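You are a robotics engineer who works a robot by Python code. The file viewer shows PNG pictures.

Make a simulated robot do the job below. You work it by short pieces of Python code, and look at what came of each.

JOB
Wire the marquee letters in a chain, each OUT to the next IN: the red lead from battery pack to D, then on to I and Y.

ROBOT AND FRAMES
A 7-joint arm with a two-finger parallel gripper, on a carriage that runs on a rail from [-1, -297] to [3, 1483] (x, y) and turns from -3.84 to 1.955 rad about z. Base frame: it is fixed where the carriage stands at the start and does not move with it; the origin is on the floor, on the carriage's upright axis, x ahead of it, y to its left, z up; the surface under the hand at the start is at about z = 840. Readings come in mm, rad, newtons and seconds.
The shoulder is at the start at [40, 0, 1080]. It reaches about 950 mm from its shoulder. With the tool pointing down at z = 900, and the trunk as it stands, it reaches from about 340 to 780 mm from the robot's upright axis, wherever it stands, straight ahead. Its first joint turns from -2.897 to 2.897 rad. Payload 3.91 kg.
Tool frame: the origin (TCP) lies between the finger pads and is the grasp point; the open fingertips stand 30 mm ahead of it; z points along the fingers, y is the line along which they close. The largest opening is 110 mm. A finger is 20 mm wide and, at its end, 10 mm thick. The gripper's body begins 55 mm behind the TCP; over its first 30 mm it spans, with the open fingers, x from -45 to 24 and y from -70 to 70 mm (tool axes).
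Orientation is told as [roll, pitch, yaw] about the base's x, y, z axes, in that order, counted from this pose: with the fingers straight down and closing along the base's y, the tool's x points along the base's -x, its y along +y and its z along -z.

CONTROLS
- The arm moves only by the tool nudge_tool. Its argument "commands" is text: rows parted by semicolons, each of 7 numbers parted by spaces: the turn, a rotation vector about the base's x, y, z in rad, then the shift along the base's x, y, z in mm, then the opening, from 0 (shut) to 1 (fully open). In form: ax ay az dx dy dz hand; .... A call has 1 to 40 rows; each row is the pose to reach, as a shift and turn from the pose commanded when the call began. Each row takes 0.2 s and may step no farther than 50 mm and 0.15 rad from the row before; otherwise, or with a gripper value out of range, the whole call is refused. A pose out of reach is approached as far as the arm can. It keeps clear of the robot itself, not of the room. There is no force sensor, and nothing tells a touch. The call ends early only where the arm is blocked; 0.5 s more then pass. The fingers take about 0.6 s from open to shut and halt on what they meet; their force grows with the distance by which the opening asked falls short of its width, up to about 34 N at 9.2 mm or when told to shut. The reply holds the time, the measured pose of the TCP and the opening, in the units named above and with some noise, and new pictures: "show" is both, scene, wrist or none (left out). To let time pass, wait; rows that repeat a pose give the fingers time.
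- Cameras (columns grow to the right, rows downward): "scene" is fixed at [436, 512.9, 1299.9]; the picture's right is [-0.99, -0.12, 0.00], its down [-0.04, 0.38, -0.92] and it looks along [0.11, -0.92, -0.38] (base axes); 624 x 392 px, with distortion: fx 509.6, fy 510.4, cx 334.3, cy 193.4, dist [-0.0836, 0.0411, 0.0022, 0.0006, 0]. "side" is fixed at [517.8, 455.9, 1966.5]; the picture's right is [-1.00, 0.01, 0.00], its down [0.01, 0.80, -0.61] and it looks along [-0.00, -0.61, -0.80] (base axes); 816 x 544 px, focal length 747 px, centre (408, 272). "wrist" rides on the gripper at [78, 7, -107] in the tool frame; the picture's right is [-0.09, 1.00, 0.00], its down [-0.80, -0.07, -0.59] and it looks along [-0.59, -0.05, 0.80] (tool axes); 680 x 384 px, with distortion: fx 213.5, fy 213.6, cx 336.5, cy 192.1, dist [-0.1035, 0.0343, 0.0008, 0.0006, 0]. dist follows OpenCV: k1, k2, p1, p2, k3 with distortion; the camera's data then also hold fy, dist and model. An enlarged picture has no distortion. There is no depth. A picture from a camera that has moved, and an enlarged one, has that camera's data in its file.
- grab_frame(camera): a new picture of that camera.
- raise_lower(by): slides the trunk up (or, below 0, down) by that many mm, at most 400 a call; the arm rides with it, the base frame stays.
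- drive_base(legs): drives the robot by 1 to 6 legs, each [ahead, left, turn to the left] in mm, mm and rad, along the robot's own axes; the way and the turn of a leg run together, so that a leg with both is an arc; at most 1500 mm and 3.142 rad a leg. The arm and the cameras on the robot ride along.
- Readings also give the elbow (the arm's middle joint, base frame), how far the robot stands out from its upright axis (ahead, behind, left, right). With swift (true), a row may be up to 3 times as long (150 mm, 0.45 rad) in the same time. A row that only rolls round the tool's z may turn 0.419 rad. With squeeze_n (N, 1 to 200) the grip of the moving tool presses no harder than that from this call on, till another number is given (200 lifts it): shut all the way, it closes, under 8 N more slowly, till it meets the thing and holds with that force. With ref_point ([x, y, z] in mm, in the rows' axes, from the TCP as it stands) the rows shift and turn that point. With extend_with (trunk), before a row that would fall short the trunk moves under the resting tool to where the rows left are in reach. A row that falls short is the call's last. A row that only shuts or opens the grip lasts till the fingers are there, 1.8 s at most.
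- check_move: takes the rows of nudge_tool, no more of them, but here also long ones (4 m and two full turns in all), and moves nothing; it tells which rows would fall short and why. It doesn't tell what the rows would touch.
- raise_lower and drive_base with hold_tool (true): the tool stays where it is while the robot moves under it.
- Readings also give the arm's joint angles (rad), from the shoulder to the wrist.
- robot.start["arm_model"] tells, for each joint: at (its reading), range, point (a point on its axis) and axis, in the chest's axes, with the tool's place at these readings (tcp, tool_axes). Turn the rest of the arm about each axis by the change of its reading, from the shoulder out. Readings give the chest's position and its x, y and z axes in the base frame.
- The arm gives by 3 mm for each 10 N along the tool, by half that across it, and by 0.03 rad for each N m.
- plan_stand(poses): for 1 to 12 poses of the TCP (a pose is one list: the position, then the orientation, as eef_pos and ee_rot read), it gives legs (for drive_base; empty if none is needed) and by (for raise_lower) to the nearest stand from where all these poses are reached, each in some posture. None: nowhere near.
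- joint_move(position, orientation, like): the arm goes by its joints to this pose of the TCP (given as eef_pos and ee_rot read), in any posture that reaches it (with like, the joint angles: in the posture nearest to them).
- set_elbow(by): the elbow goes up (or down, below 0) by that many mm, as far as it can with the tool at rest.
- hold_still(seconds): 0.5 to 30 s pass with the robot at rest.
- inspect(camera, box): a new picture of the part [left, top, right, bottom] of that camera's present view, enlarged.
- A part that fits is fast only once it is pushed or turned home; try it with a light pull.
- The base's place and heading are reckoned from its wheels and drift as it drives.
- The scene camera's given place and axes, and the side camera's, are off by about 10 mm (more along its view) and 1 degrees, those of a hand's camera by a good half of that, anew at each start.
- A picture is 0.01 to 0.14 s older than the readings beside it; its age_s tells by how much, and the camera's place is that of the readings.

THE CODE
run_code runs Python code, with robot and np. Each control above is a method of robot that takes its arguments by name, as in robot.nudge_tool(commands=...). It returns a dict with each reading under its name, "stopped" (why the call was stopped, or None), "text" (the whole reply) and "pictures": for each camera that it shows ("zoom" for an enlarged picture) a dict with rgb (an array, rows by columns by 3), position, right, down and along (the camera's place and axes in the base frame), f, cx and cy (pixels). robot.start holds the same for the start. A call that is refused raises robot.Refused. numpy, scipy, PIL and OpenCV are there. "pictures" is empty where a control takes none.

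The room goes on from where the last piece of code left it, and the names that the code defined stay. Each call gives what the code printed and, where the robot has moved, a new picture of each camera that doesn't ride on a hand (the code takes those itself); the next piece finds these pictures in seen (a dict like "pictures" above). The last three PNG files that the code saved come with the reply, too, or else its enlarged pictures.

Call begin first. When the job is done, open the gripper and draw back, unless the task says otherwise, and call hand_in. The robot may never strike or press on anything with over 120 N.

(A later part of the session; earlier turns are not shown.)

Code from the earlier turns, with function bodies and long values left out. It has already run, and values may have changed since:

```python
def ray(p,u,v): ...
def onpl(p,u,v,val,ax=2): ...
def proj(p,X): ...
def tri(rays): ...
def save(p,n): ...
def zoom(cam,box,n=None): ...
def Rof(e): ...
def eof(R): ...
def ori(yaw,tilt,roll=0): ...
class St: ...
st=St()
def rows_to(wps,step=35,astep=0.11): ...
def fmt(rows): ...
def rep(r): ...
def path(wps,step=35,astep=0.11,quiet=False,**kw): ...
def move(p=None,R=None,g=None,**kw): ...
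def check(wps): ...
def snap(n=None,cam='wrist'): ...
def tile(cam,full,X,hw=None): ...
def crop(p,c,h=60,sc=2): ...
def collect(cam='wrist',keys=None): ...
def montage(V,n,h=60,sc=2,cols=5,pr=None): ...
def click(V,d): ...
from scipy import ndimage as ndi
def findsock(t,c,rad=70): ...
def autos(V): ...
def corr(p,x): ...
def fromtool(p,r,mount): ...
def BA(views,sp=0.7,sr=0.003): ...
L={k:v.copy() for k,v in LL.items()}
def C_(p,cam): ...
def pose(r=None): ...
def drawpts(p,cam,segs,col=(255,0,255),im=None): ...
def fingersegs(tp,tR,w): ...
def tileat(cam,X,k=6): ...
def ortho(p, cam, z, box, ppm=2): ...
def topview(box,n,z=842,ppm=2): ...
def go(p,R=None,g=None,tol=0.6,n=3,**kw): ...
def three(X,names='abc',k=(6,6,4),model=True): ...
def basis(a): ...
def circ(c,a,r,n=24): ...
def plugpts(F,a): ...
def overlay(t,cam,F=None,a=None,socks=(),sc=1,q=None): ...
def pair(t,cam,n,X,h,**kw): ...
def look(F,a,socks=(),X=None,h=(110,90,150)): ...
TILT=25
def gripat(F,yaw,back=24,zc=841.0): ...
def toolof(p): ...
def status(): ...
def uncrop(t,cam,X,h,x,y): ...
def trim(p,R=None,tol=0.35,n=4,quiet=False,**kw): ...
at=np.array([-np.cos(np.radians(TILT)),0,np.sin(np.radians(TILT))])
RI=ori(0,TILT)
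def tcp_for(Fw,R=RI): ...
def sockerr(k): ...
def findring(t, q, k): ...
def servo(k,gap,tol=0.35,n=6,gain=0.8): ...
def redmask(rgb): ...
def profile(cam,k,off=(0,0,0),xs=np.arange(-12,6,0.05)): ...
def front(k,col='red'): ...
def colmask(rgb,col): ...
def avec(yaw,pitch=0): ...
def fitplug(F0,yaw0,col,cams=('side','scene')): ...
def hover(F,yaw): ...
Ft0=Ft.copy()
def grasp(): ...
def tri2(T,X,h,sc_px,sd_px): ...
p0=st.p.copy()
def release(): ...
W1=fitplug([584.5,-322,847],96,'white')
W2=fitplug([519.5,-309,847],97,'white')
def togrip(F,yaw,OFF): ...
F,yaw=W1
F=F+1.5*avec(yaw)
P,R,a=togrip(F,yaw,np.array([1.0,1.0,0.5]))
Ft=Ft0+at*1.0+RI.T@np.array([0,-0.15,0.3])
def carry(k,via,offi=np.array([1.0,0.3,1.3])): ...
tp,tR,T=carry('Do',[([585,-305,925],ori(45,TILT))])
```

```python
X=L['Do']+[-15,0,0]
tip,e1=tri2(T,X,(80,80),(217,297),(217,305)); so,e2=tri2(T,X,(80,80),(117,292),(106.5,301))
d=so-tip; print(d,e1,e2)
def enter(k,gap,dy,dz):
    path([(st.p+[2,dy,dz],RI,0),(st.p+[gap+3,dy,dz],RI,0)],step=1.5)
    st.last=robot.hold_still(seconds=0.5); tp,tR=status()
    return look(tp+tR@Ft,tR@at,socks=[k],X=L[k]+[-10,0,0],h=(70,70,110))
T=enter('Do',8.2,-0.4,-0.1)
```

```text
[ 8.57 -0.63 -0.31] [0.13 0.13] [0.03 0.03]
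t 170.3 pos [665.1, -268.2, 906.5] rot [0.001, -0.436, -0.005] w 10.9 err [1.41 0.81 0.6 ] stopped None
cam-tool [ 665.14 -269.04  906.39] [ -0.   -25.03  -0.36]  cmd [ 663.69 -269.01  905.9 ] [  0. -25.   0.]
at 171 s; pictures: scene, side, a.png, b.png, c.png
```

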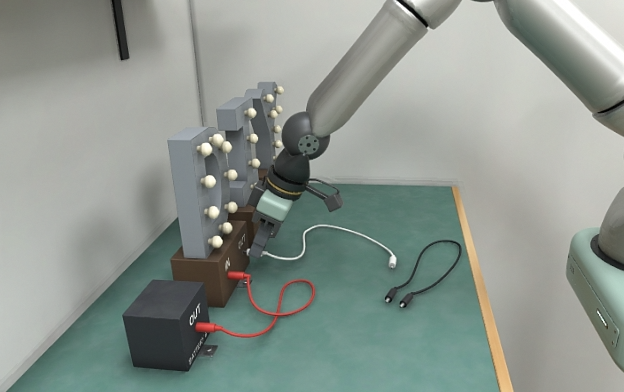

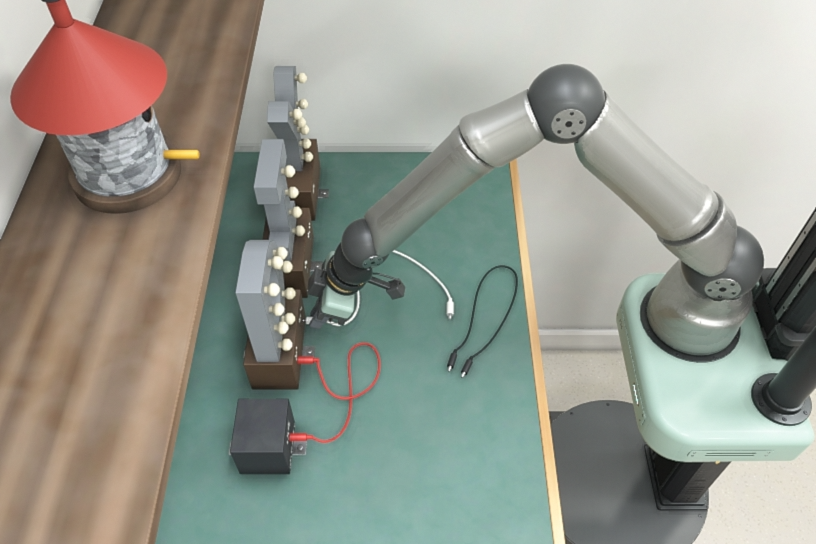

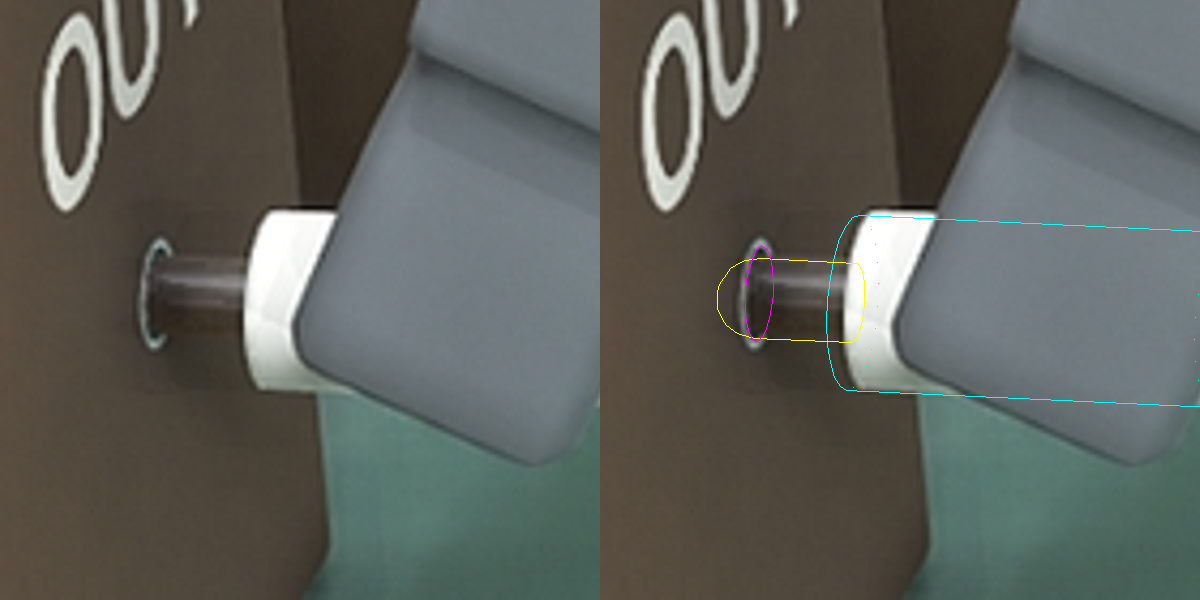

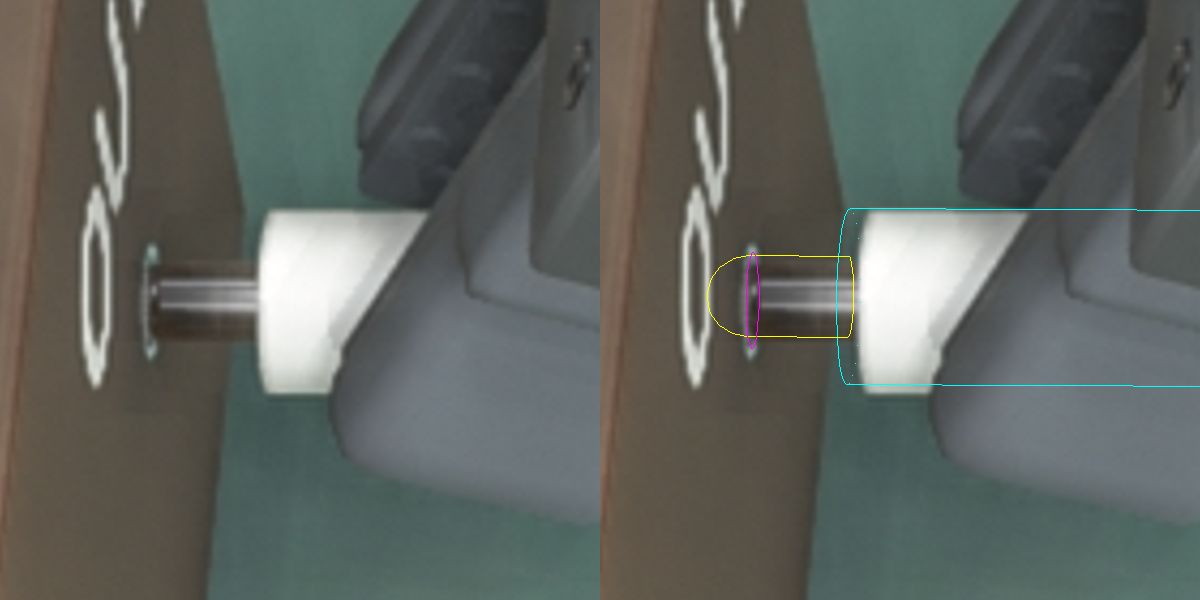

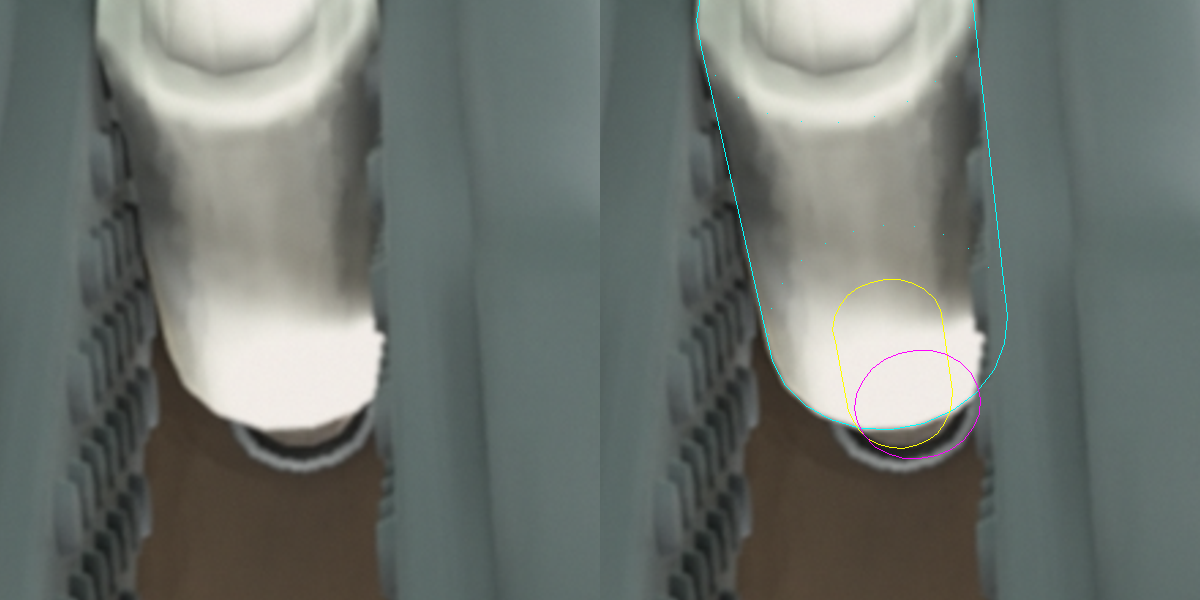

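```python
def front(k,col='red'):
    out=[]
    for cam in('side','scene'):
        xs,c,t=profile(cam,k,xs=np.arange(-12,3.4 if cam=='side' else 4,0.05))
        if col=='red': m=(c[:,0]>1.7*c[:,1])&(c[:,0]>90)
        elif col=='white': m=(c.min(1)>120)&(c[:,0]>=c[:,2]-3)
        else: m=(c[:,0]-c[:,2]<6)&(c.max(1)<110)
        m=ndi.binary_opening(m,np.ones(24))
        out.append(round(float(xs[m].max()),2) if m.any() else None)
    return out
def seat(k,col,steps):
    p0=st.p.copy(); print(front(k,col))
    for dx,dz in steps:
        move(p0+[dx,0,dz],step=1,quiet=True); st.last=robot.hold_still(seconds=0.5); tp,tR=status(); print(dx,front(k,col))
    return p0,look(tp+tR@Ft,tR@at,socks=[k],X=L[k]+[-10,0,0],h=(80,80,110))
p0,T=seat('Do','white',[(6,-0.2),(9,-0.5),(11.5,-0.7),(13,-0.7)])
```

```text
[-3.95, -6.05]
cam-tool [ 669.38 -269.79  906.56] [  0.03 -24.72  -0.37]  cmd [ 669.69 -269.01  905.7 ] [  0. -25.   0.]
6 [-3.45, -2.5]
cam-tool [ 671.22 -267.98  907.01] [  0.02 -24.84  -0.21]  cmd [ 672.69 -269.01  905.4 ] [  0. -25.   0.]
9 [0.0, 0.25]
cam-tool [ 673.66 -269.33  907.25] [  0.03 -24.76  -0.19]  cmd [ 675.19 -269.01  905.2 ] [  0. -25.   0.]
11.5 [1.25, 2.2]
cam-tool [ 672.9  -268.87  907.1 ] [  0.08 -24.39  -0.35]  cmd [ 676.69 -269.01  905.2 ] [  0. -25.   0.]
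13 [1.35, 2.25]
at 177 s; pictures: scene, side, a.png, b.png, c.png
```

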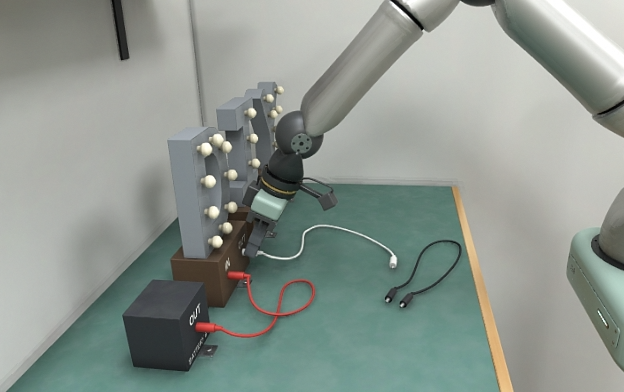

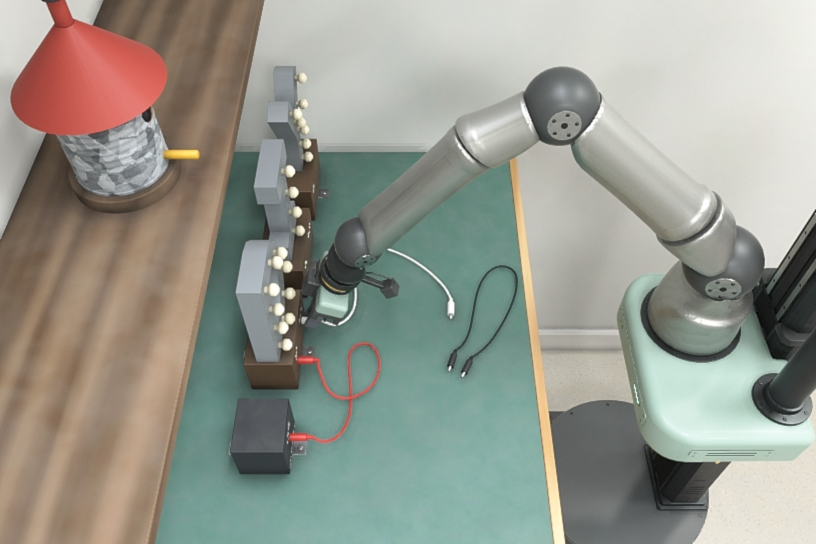

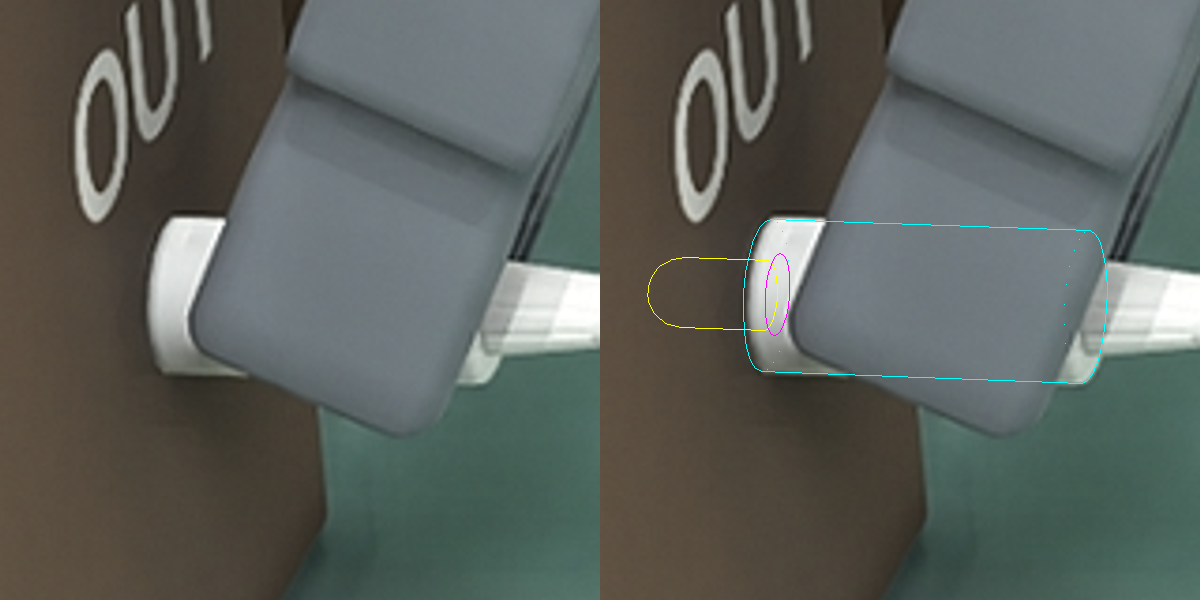

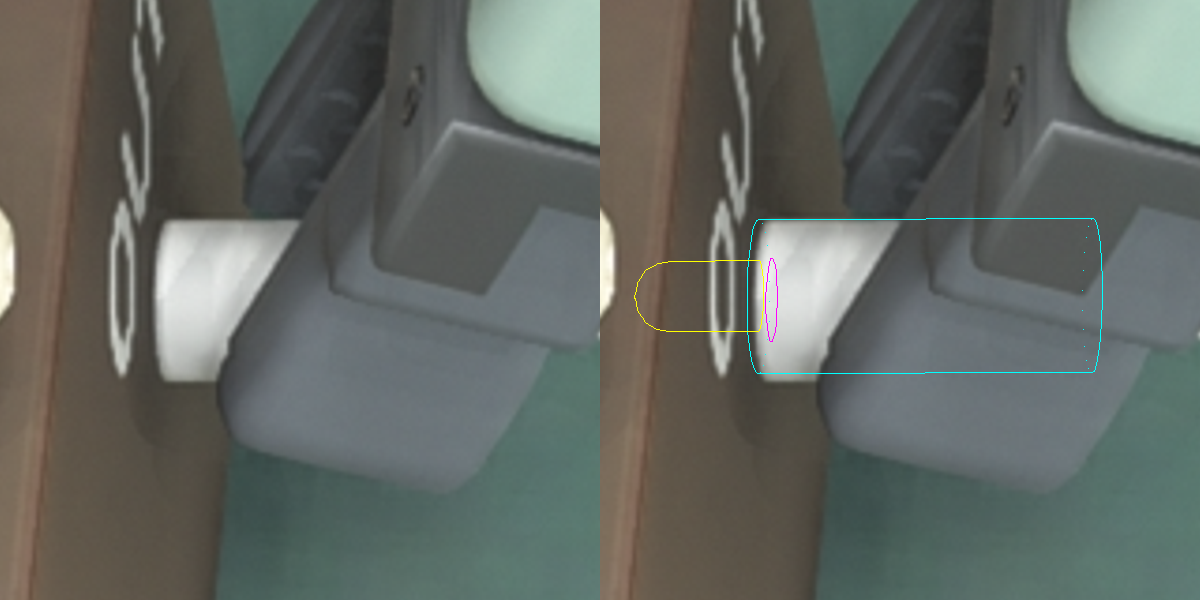

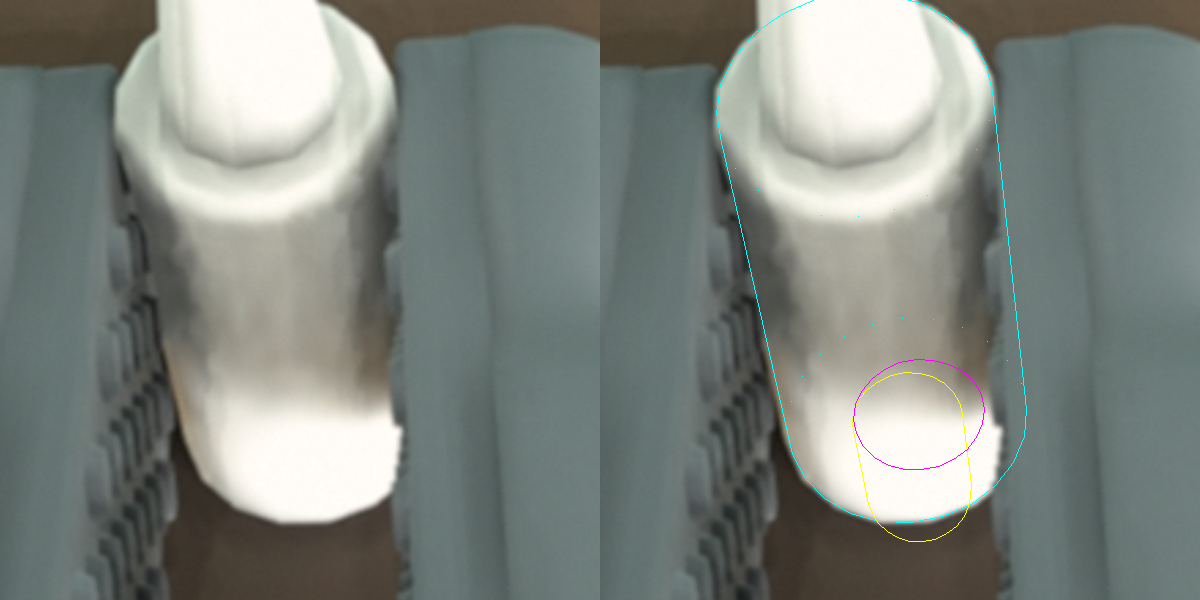

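```python
def pullrel(k,col,p0,neutral):
    for dx in (neutral-1.5,neutral):
        move(p0+[dx,0,0],step=1,quiet=True); st.last=robot.hold_still(seconds=0.5); print(dx,front(k,col))
    release()
pullrel('Do','white',p0,8.6)
move([470,-540,1020],ori(45,20),26/110)
print(front('Do','white'),front('Di'),front('B'))
t=topview((280,720,-600,0),'a.png',z=847,ppm=1.5)
save(tileat('scene',L['Do']+[-15,0,0],5),'b.png')
g0=onpl(C_(seen['side'],'side'),450,315,847); print(g0)
W2=fitplug(g0,90,'white'); print(W2)
```

```text
7.1 [1.25, 2.2]
8.6 [1.25, 2.2]
t 184.0 pos [615.1, -267.6, 981.3] rot [0.001, -0.436, -0.007] w 24.0 err [-0.19  1.41  0.4 ] stopped None
t 186.3 pos [472.7, -537.6, 1020.6] rot [0.003, -0.347, 0.786] w 26.2 err [2.7 2.4 0.6] stopped None
[1.35, 2.3] [1.55, 2.75] [1.55, 3.0]
[ 438.57 -302.26  847.  ]
(array([ 437.06, -305.26,  847.  ]), np.float64(87.37494484923744))
at 186 s; pictures: scene, side, a.png, b.png
```

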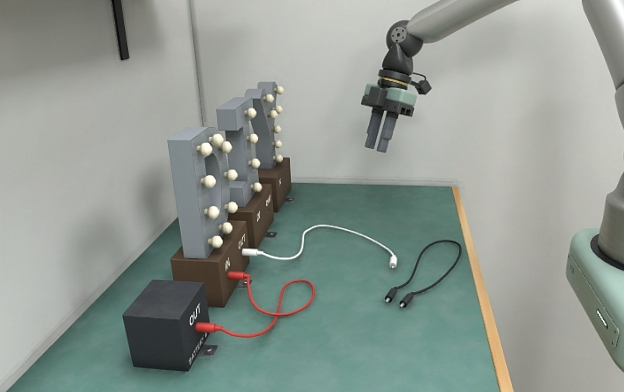

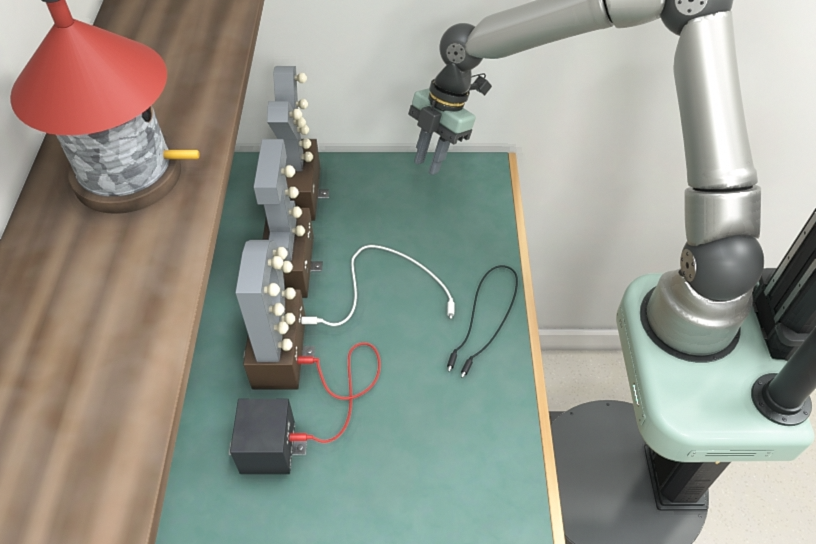

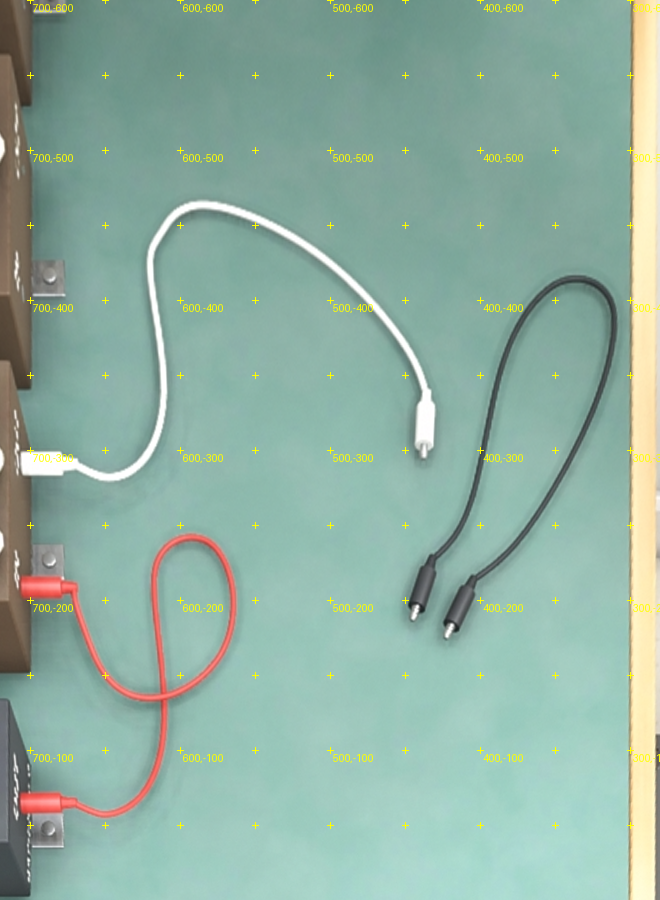

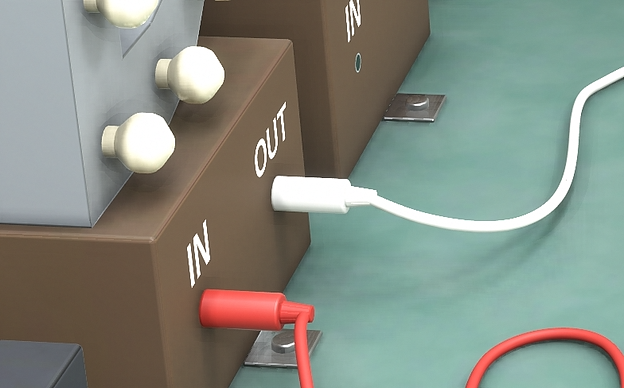

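```python
F,yaw=W2; F=F+1.5*avec(yaw)
P,R,a=togrip(F,yaw,np.array([1.7,0.5,0.5]))
T=look(F,a,h=(110,110,180))
```

```text
cam-tool [ 435.85 -330.12  887.28] [ -0.1  -24.82  87.38]  cmd [ 434.17 -331.85  885.92] [ -0.   -25.    87.37]
want [ 435.87 -331.35  886.42]
at 190 s; pictures: scene, side, a.png, b.png, c.png
```

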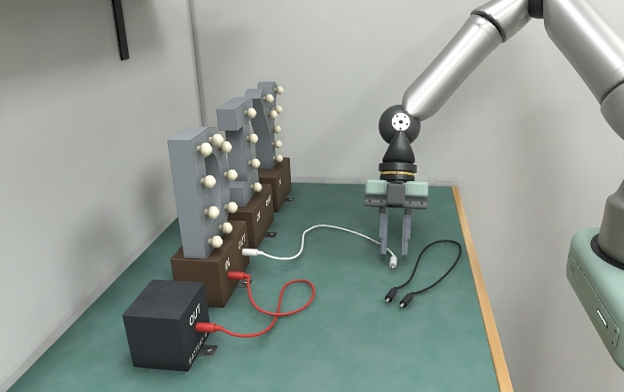

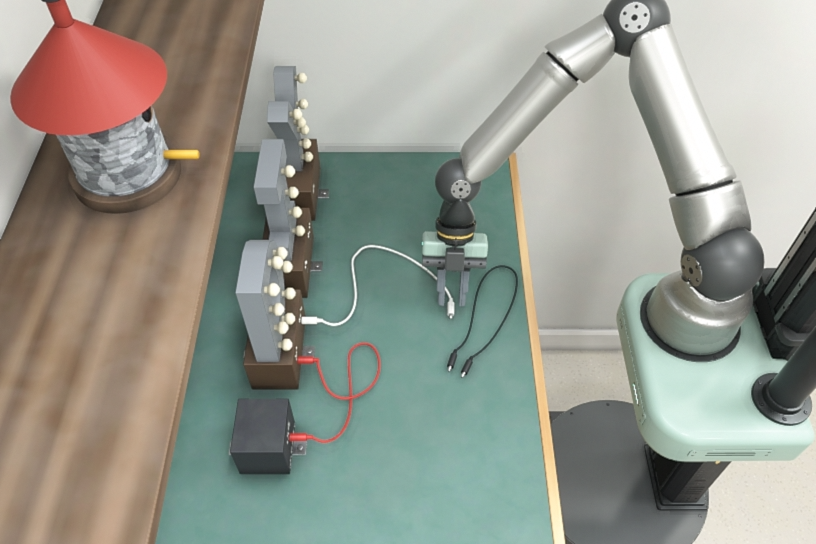

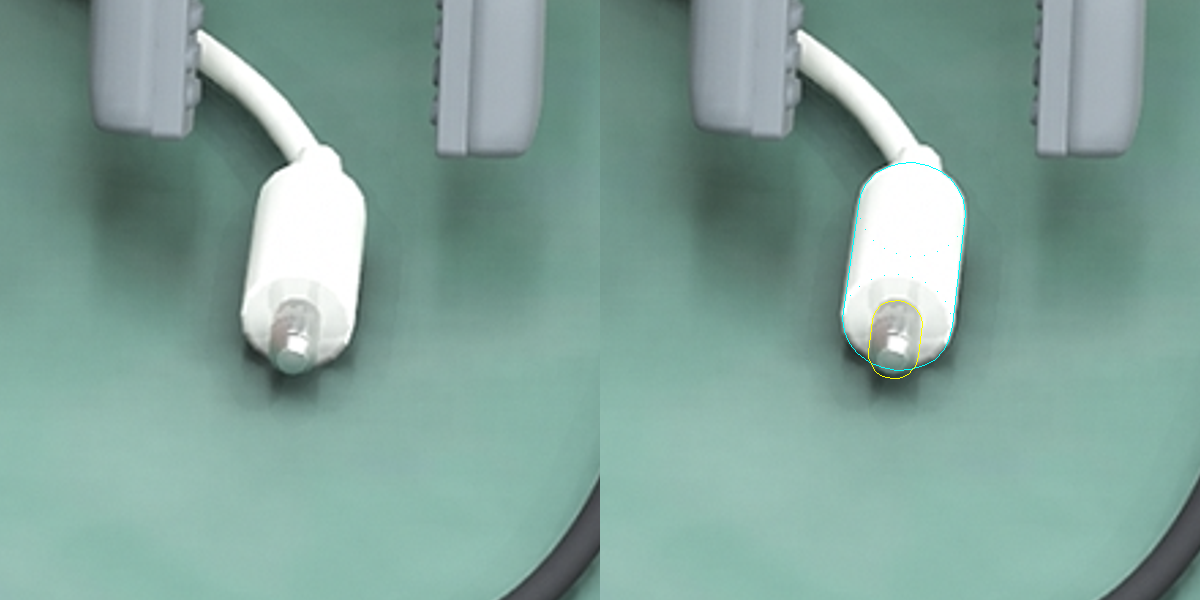

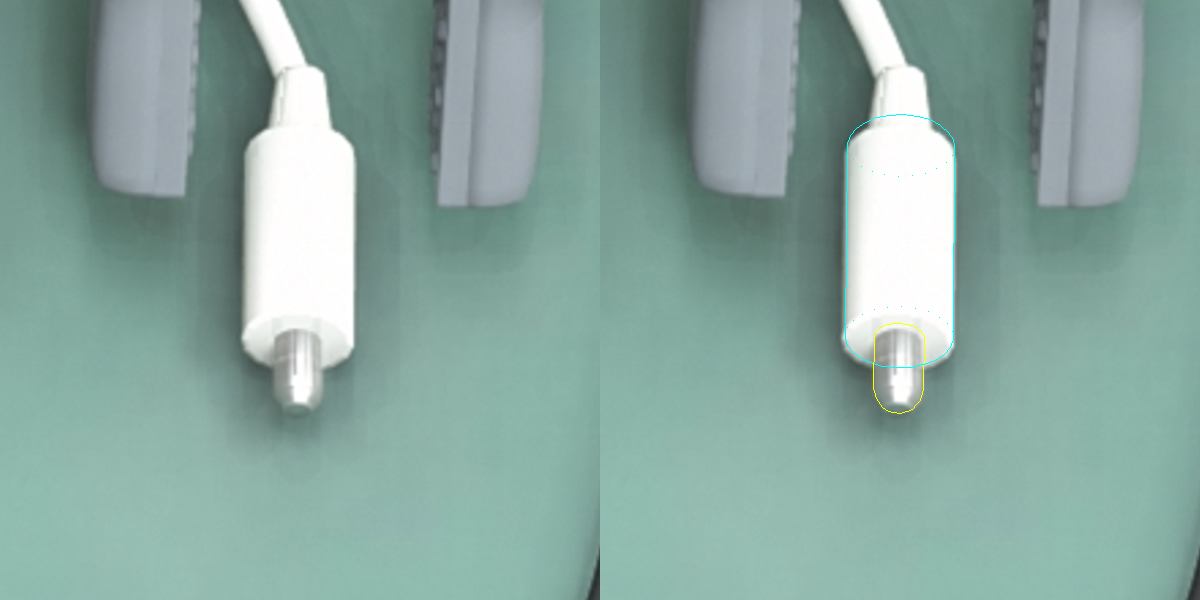

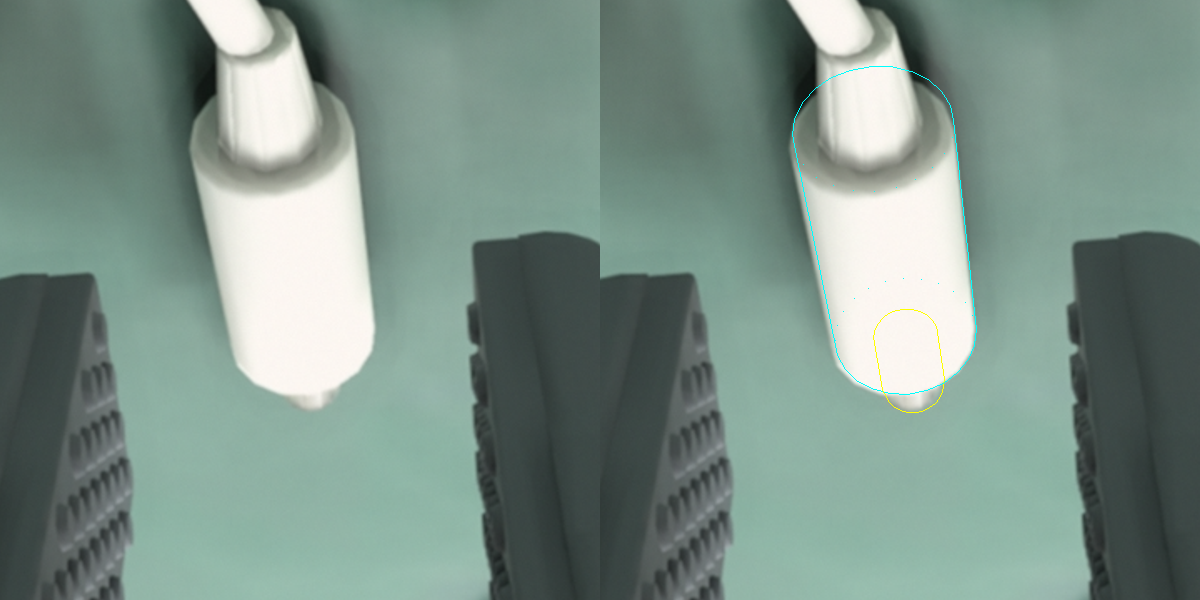

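```python
move(st.p+[0.3,-0.2,-14.1],step=3); st.last=robot.hold_still(seconds=0.5); status()
grasp()
Ft=Ft0+at*0.8+RI.T@np.array([0,-0.15,0.3])
tp,tR,T=carry('Ii',[([510,-350,935],ori(45,TILT))],offi=np.array([1.0,0.6,1.3]))
```

```text
t 191.6 pos [435.3, -332.2, 872.5] rot [-0.001, -0.432, 1.524] w 26.2 err [ 0.83 -0.15  0.68] stopped None
cam-tool [ 436.01 -331.42  874.07] [ -0.22 -24.81  87.51]  cmd [ 434.47 -332.05  871.82] [ -0.   -25.    87.37]
width 10.8
t 195.7 pos [435.1, -332.6, 918.3] rot [-0.003, -0.432, 1.524] w 10.8 err [ 0.63 -0.55  1.48] stopped None
t 201.6 pos [632.1, -378.2, 904.8] rot [-0.003, -0.435, 0.003] w 10.8 err [ 1.62  0.43 -1.42] stopped None
t 202.8 pos [654.0, -378.6, 907.3] rot [-0.003, -0.435, 0.003] w 10.8 err [1.52 0.03 1.08] stopped None
cam-tool [ 655.26 -378.82  905.38] [ -0.21 -25.01   0.14]  cmd [ 652.48 -378.63  906.22] [  0. -25.   0.]
[ 6.61 -0.29  0.71]
at 203 s; pictures: scene, side, a.png, b.png, c.png
```

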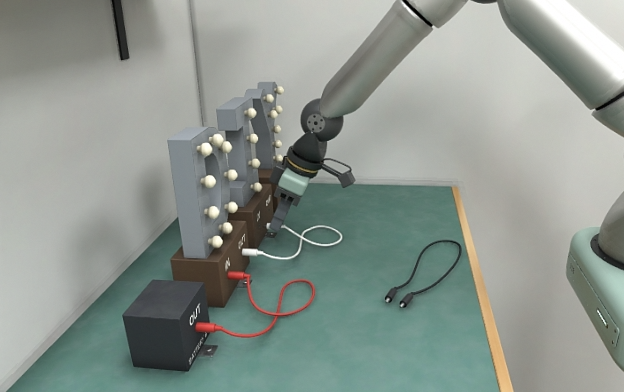

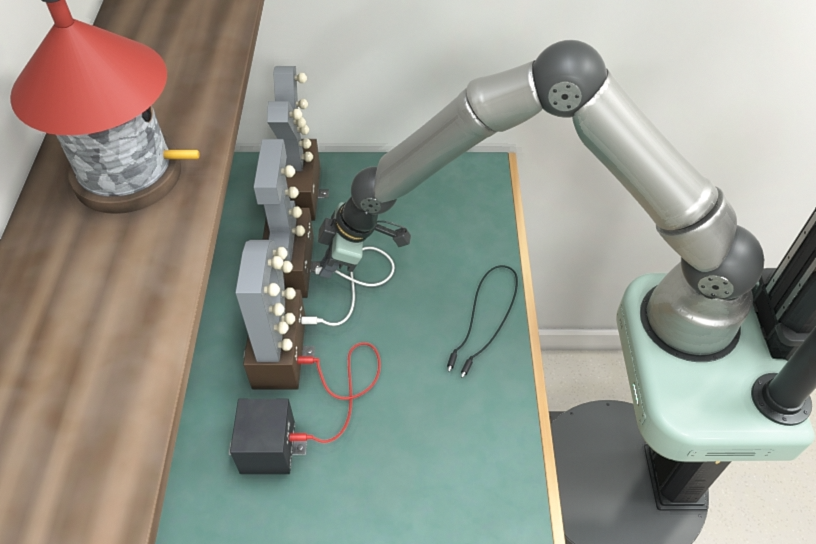

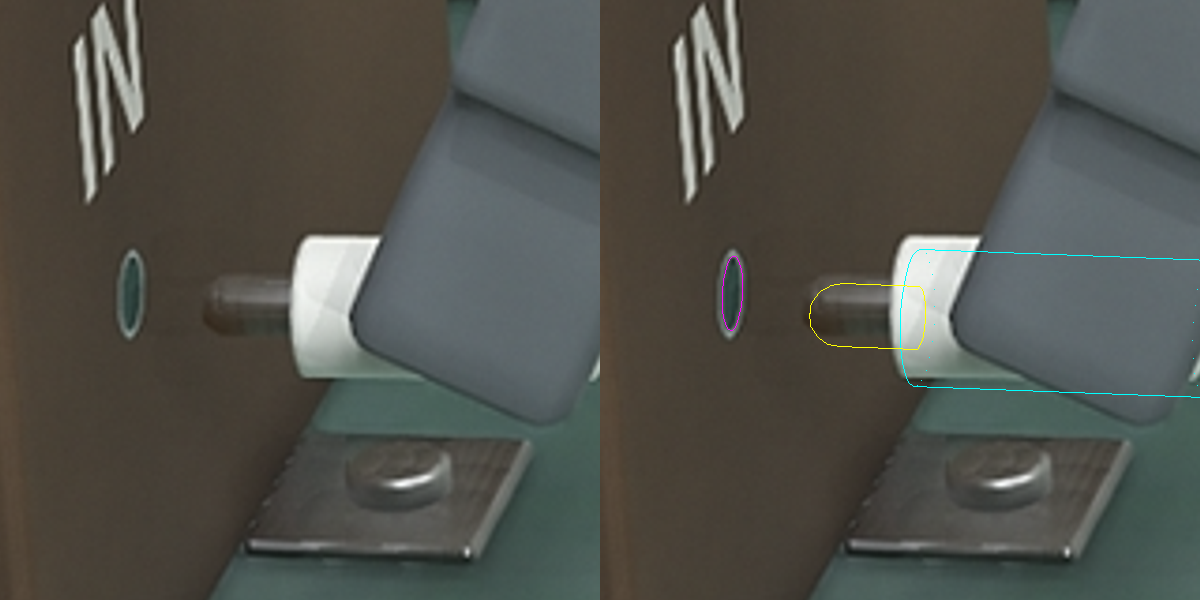

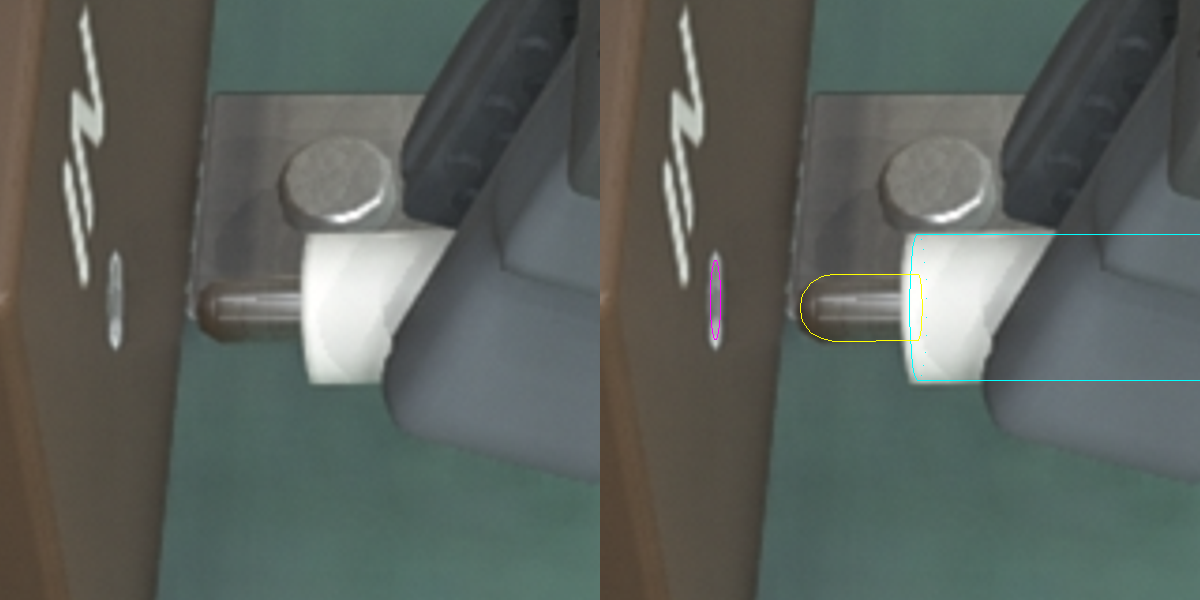

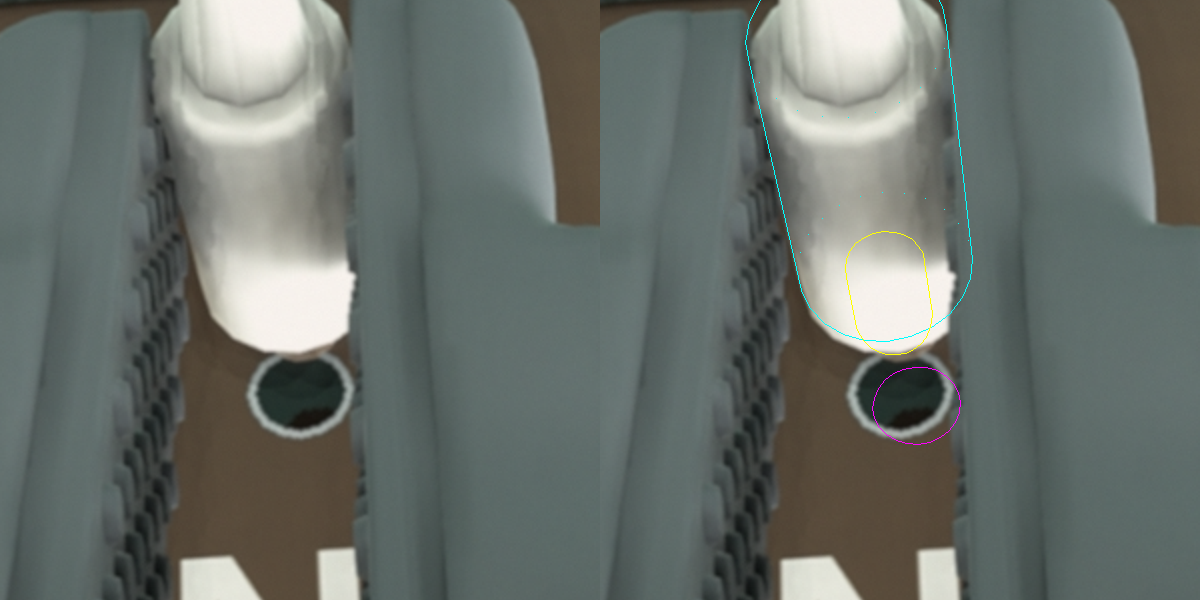

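```python
X=L['Ii']+[-15,0,0]
tip,e1=tri2(T,X,(80,80),(204,304.5),(197,309.5)); so,e2=tri2(T,X,(80,80),(131,294),(115.5,301))
d=so-tip; print(d,e1,e2)
Ft=Ft0+at*2.3+RI.T@np.array([0,-0.15,0.3]); print(sockerr('Ii')[0])
T=enter('Ii',6.5,-0.35,0.55)
```

```text
[ 6.62 -0.45  0.54] [0.06 0.06] [0.07 0.07]
[ 5.11 -0.29  0.67]
t 204.9 pos [662.7, -379.3, 907.0] rot [-0.003, -0.433, 0.003] w 10.8 err [ 0.72 -0.32  0.23] stopped None
cam-tool [ 662.76 -379.22  906.64] [ -0.22 -24.74   0.2 ]  cmd [ 661.98 -378.98  906.77] [  0. -25.   0.]
at 205 s; pictures: scene, side, a.png, b.png, c.png
```

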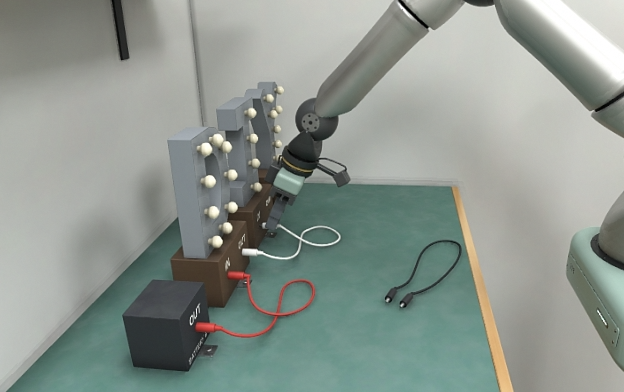

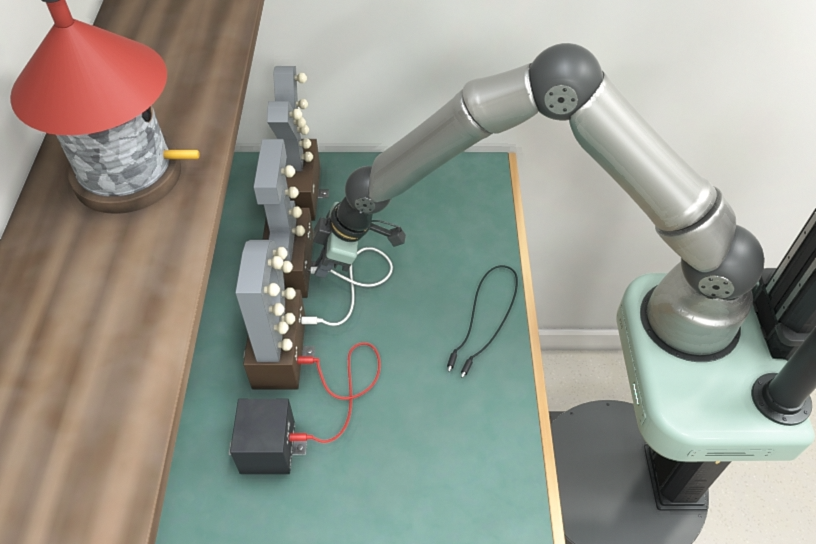

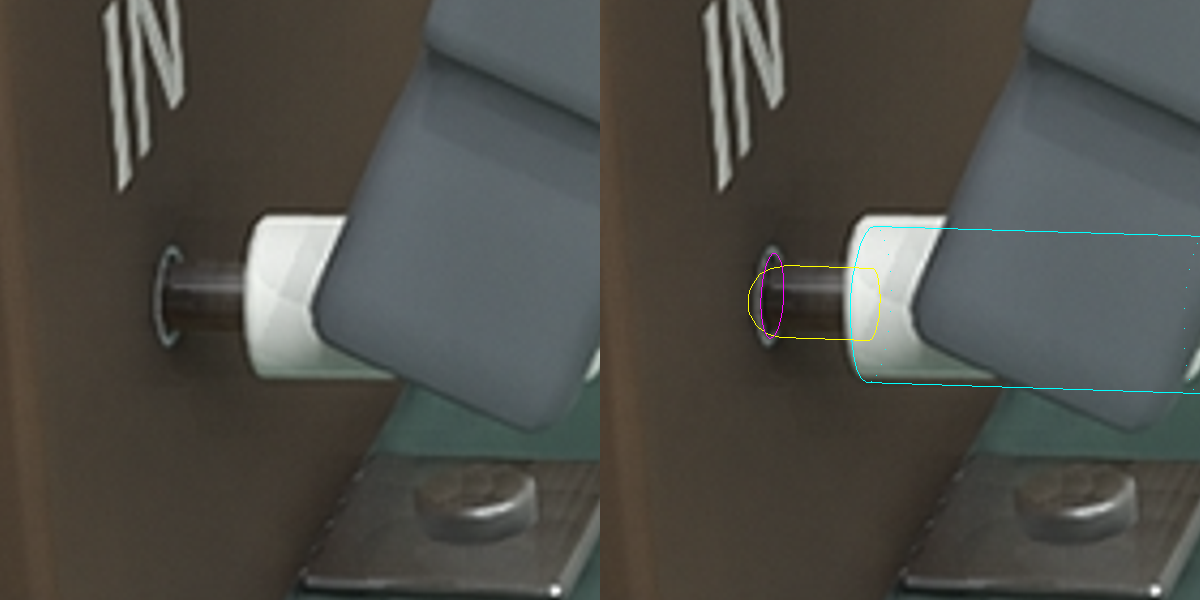

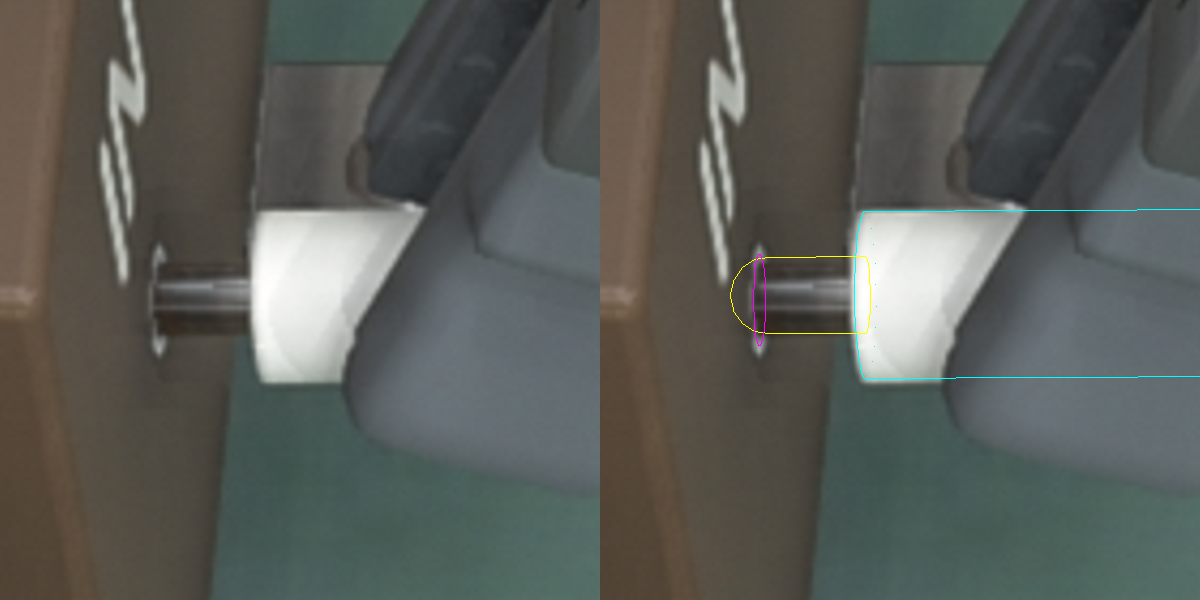

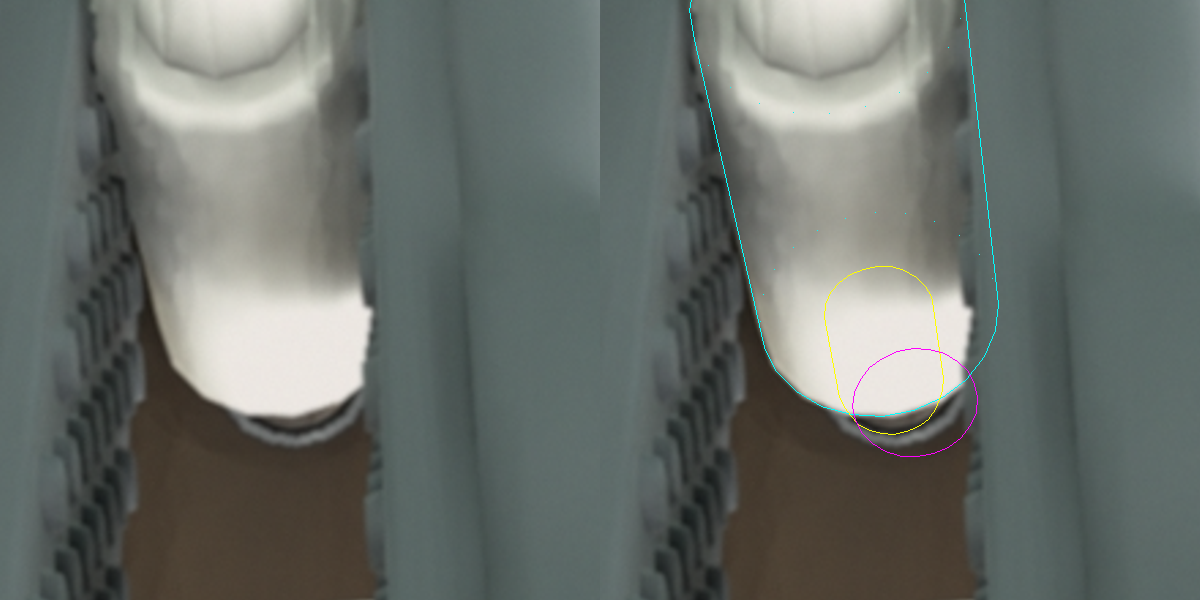

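```python
move(st.p+[1,0.2,-0.1],quiet=True)
p0,T=seat('Ii','white',[(5,-0.2),(8,-0.5),(10.5,-0.7),(12,-0.7)])
```

```text
[-6.25, -5.7]
cam-tool [ 666.48 -377.78  907.47] [ -0.24 -24.41   0.14]  cmd [ 667.98 -378.78  906.47] [  0. -25.   0.]
5 [-3.55, -2.95]
cam-tool [ 670.3  -378.22  906.54] [ -0.27 -24.34   0.1 ]  cmd [ 670.98 -378.78  906.17] [  0. -25.   0.]
8 [-0.35, 0.2]
cam-tool [ 670.74 -379.52  906.73] [ -0.27 -24.28   0.19]  cmd [ 673.48 -378.78  905.97] [  0. -25.   0.]
10.5 [1.2, 1.85]
cam-tool [ 671.68 -379.15  906.05] [ -0.27 -24.15   0.09]  cmd [ 674.98 -378.78  905.97] [  0. -25.   0.]
12 [1.25, 1.85]
at 211 s; pictures: scene, side, a.png, b.png, c.png
```

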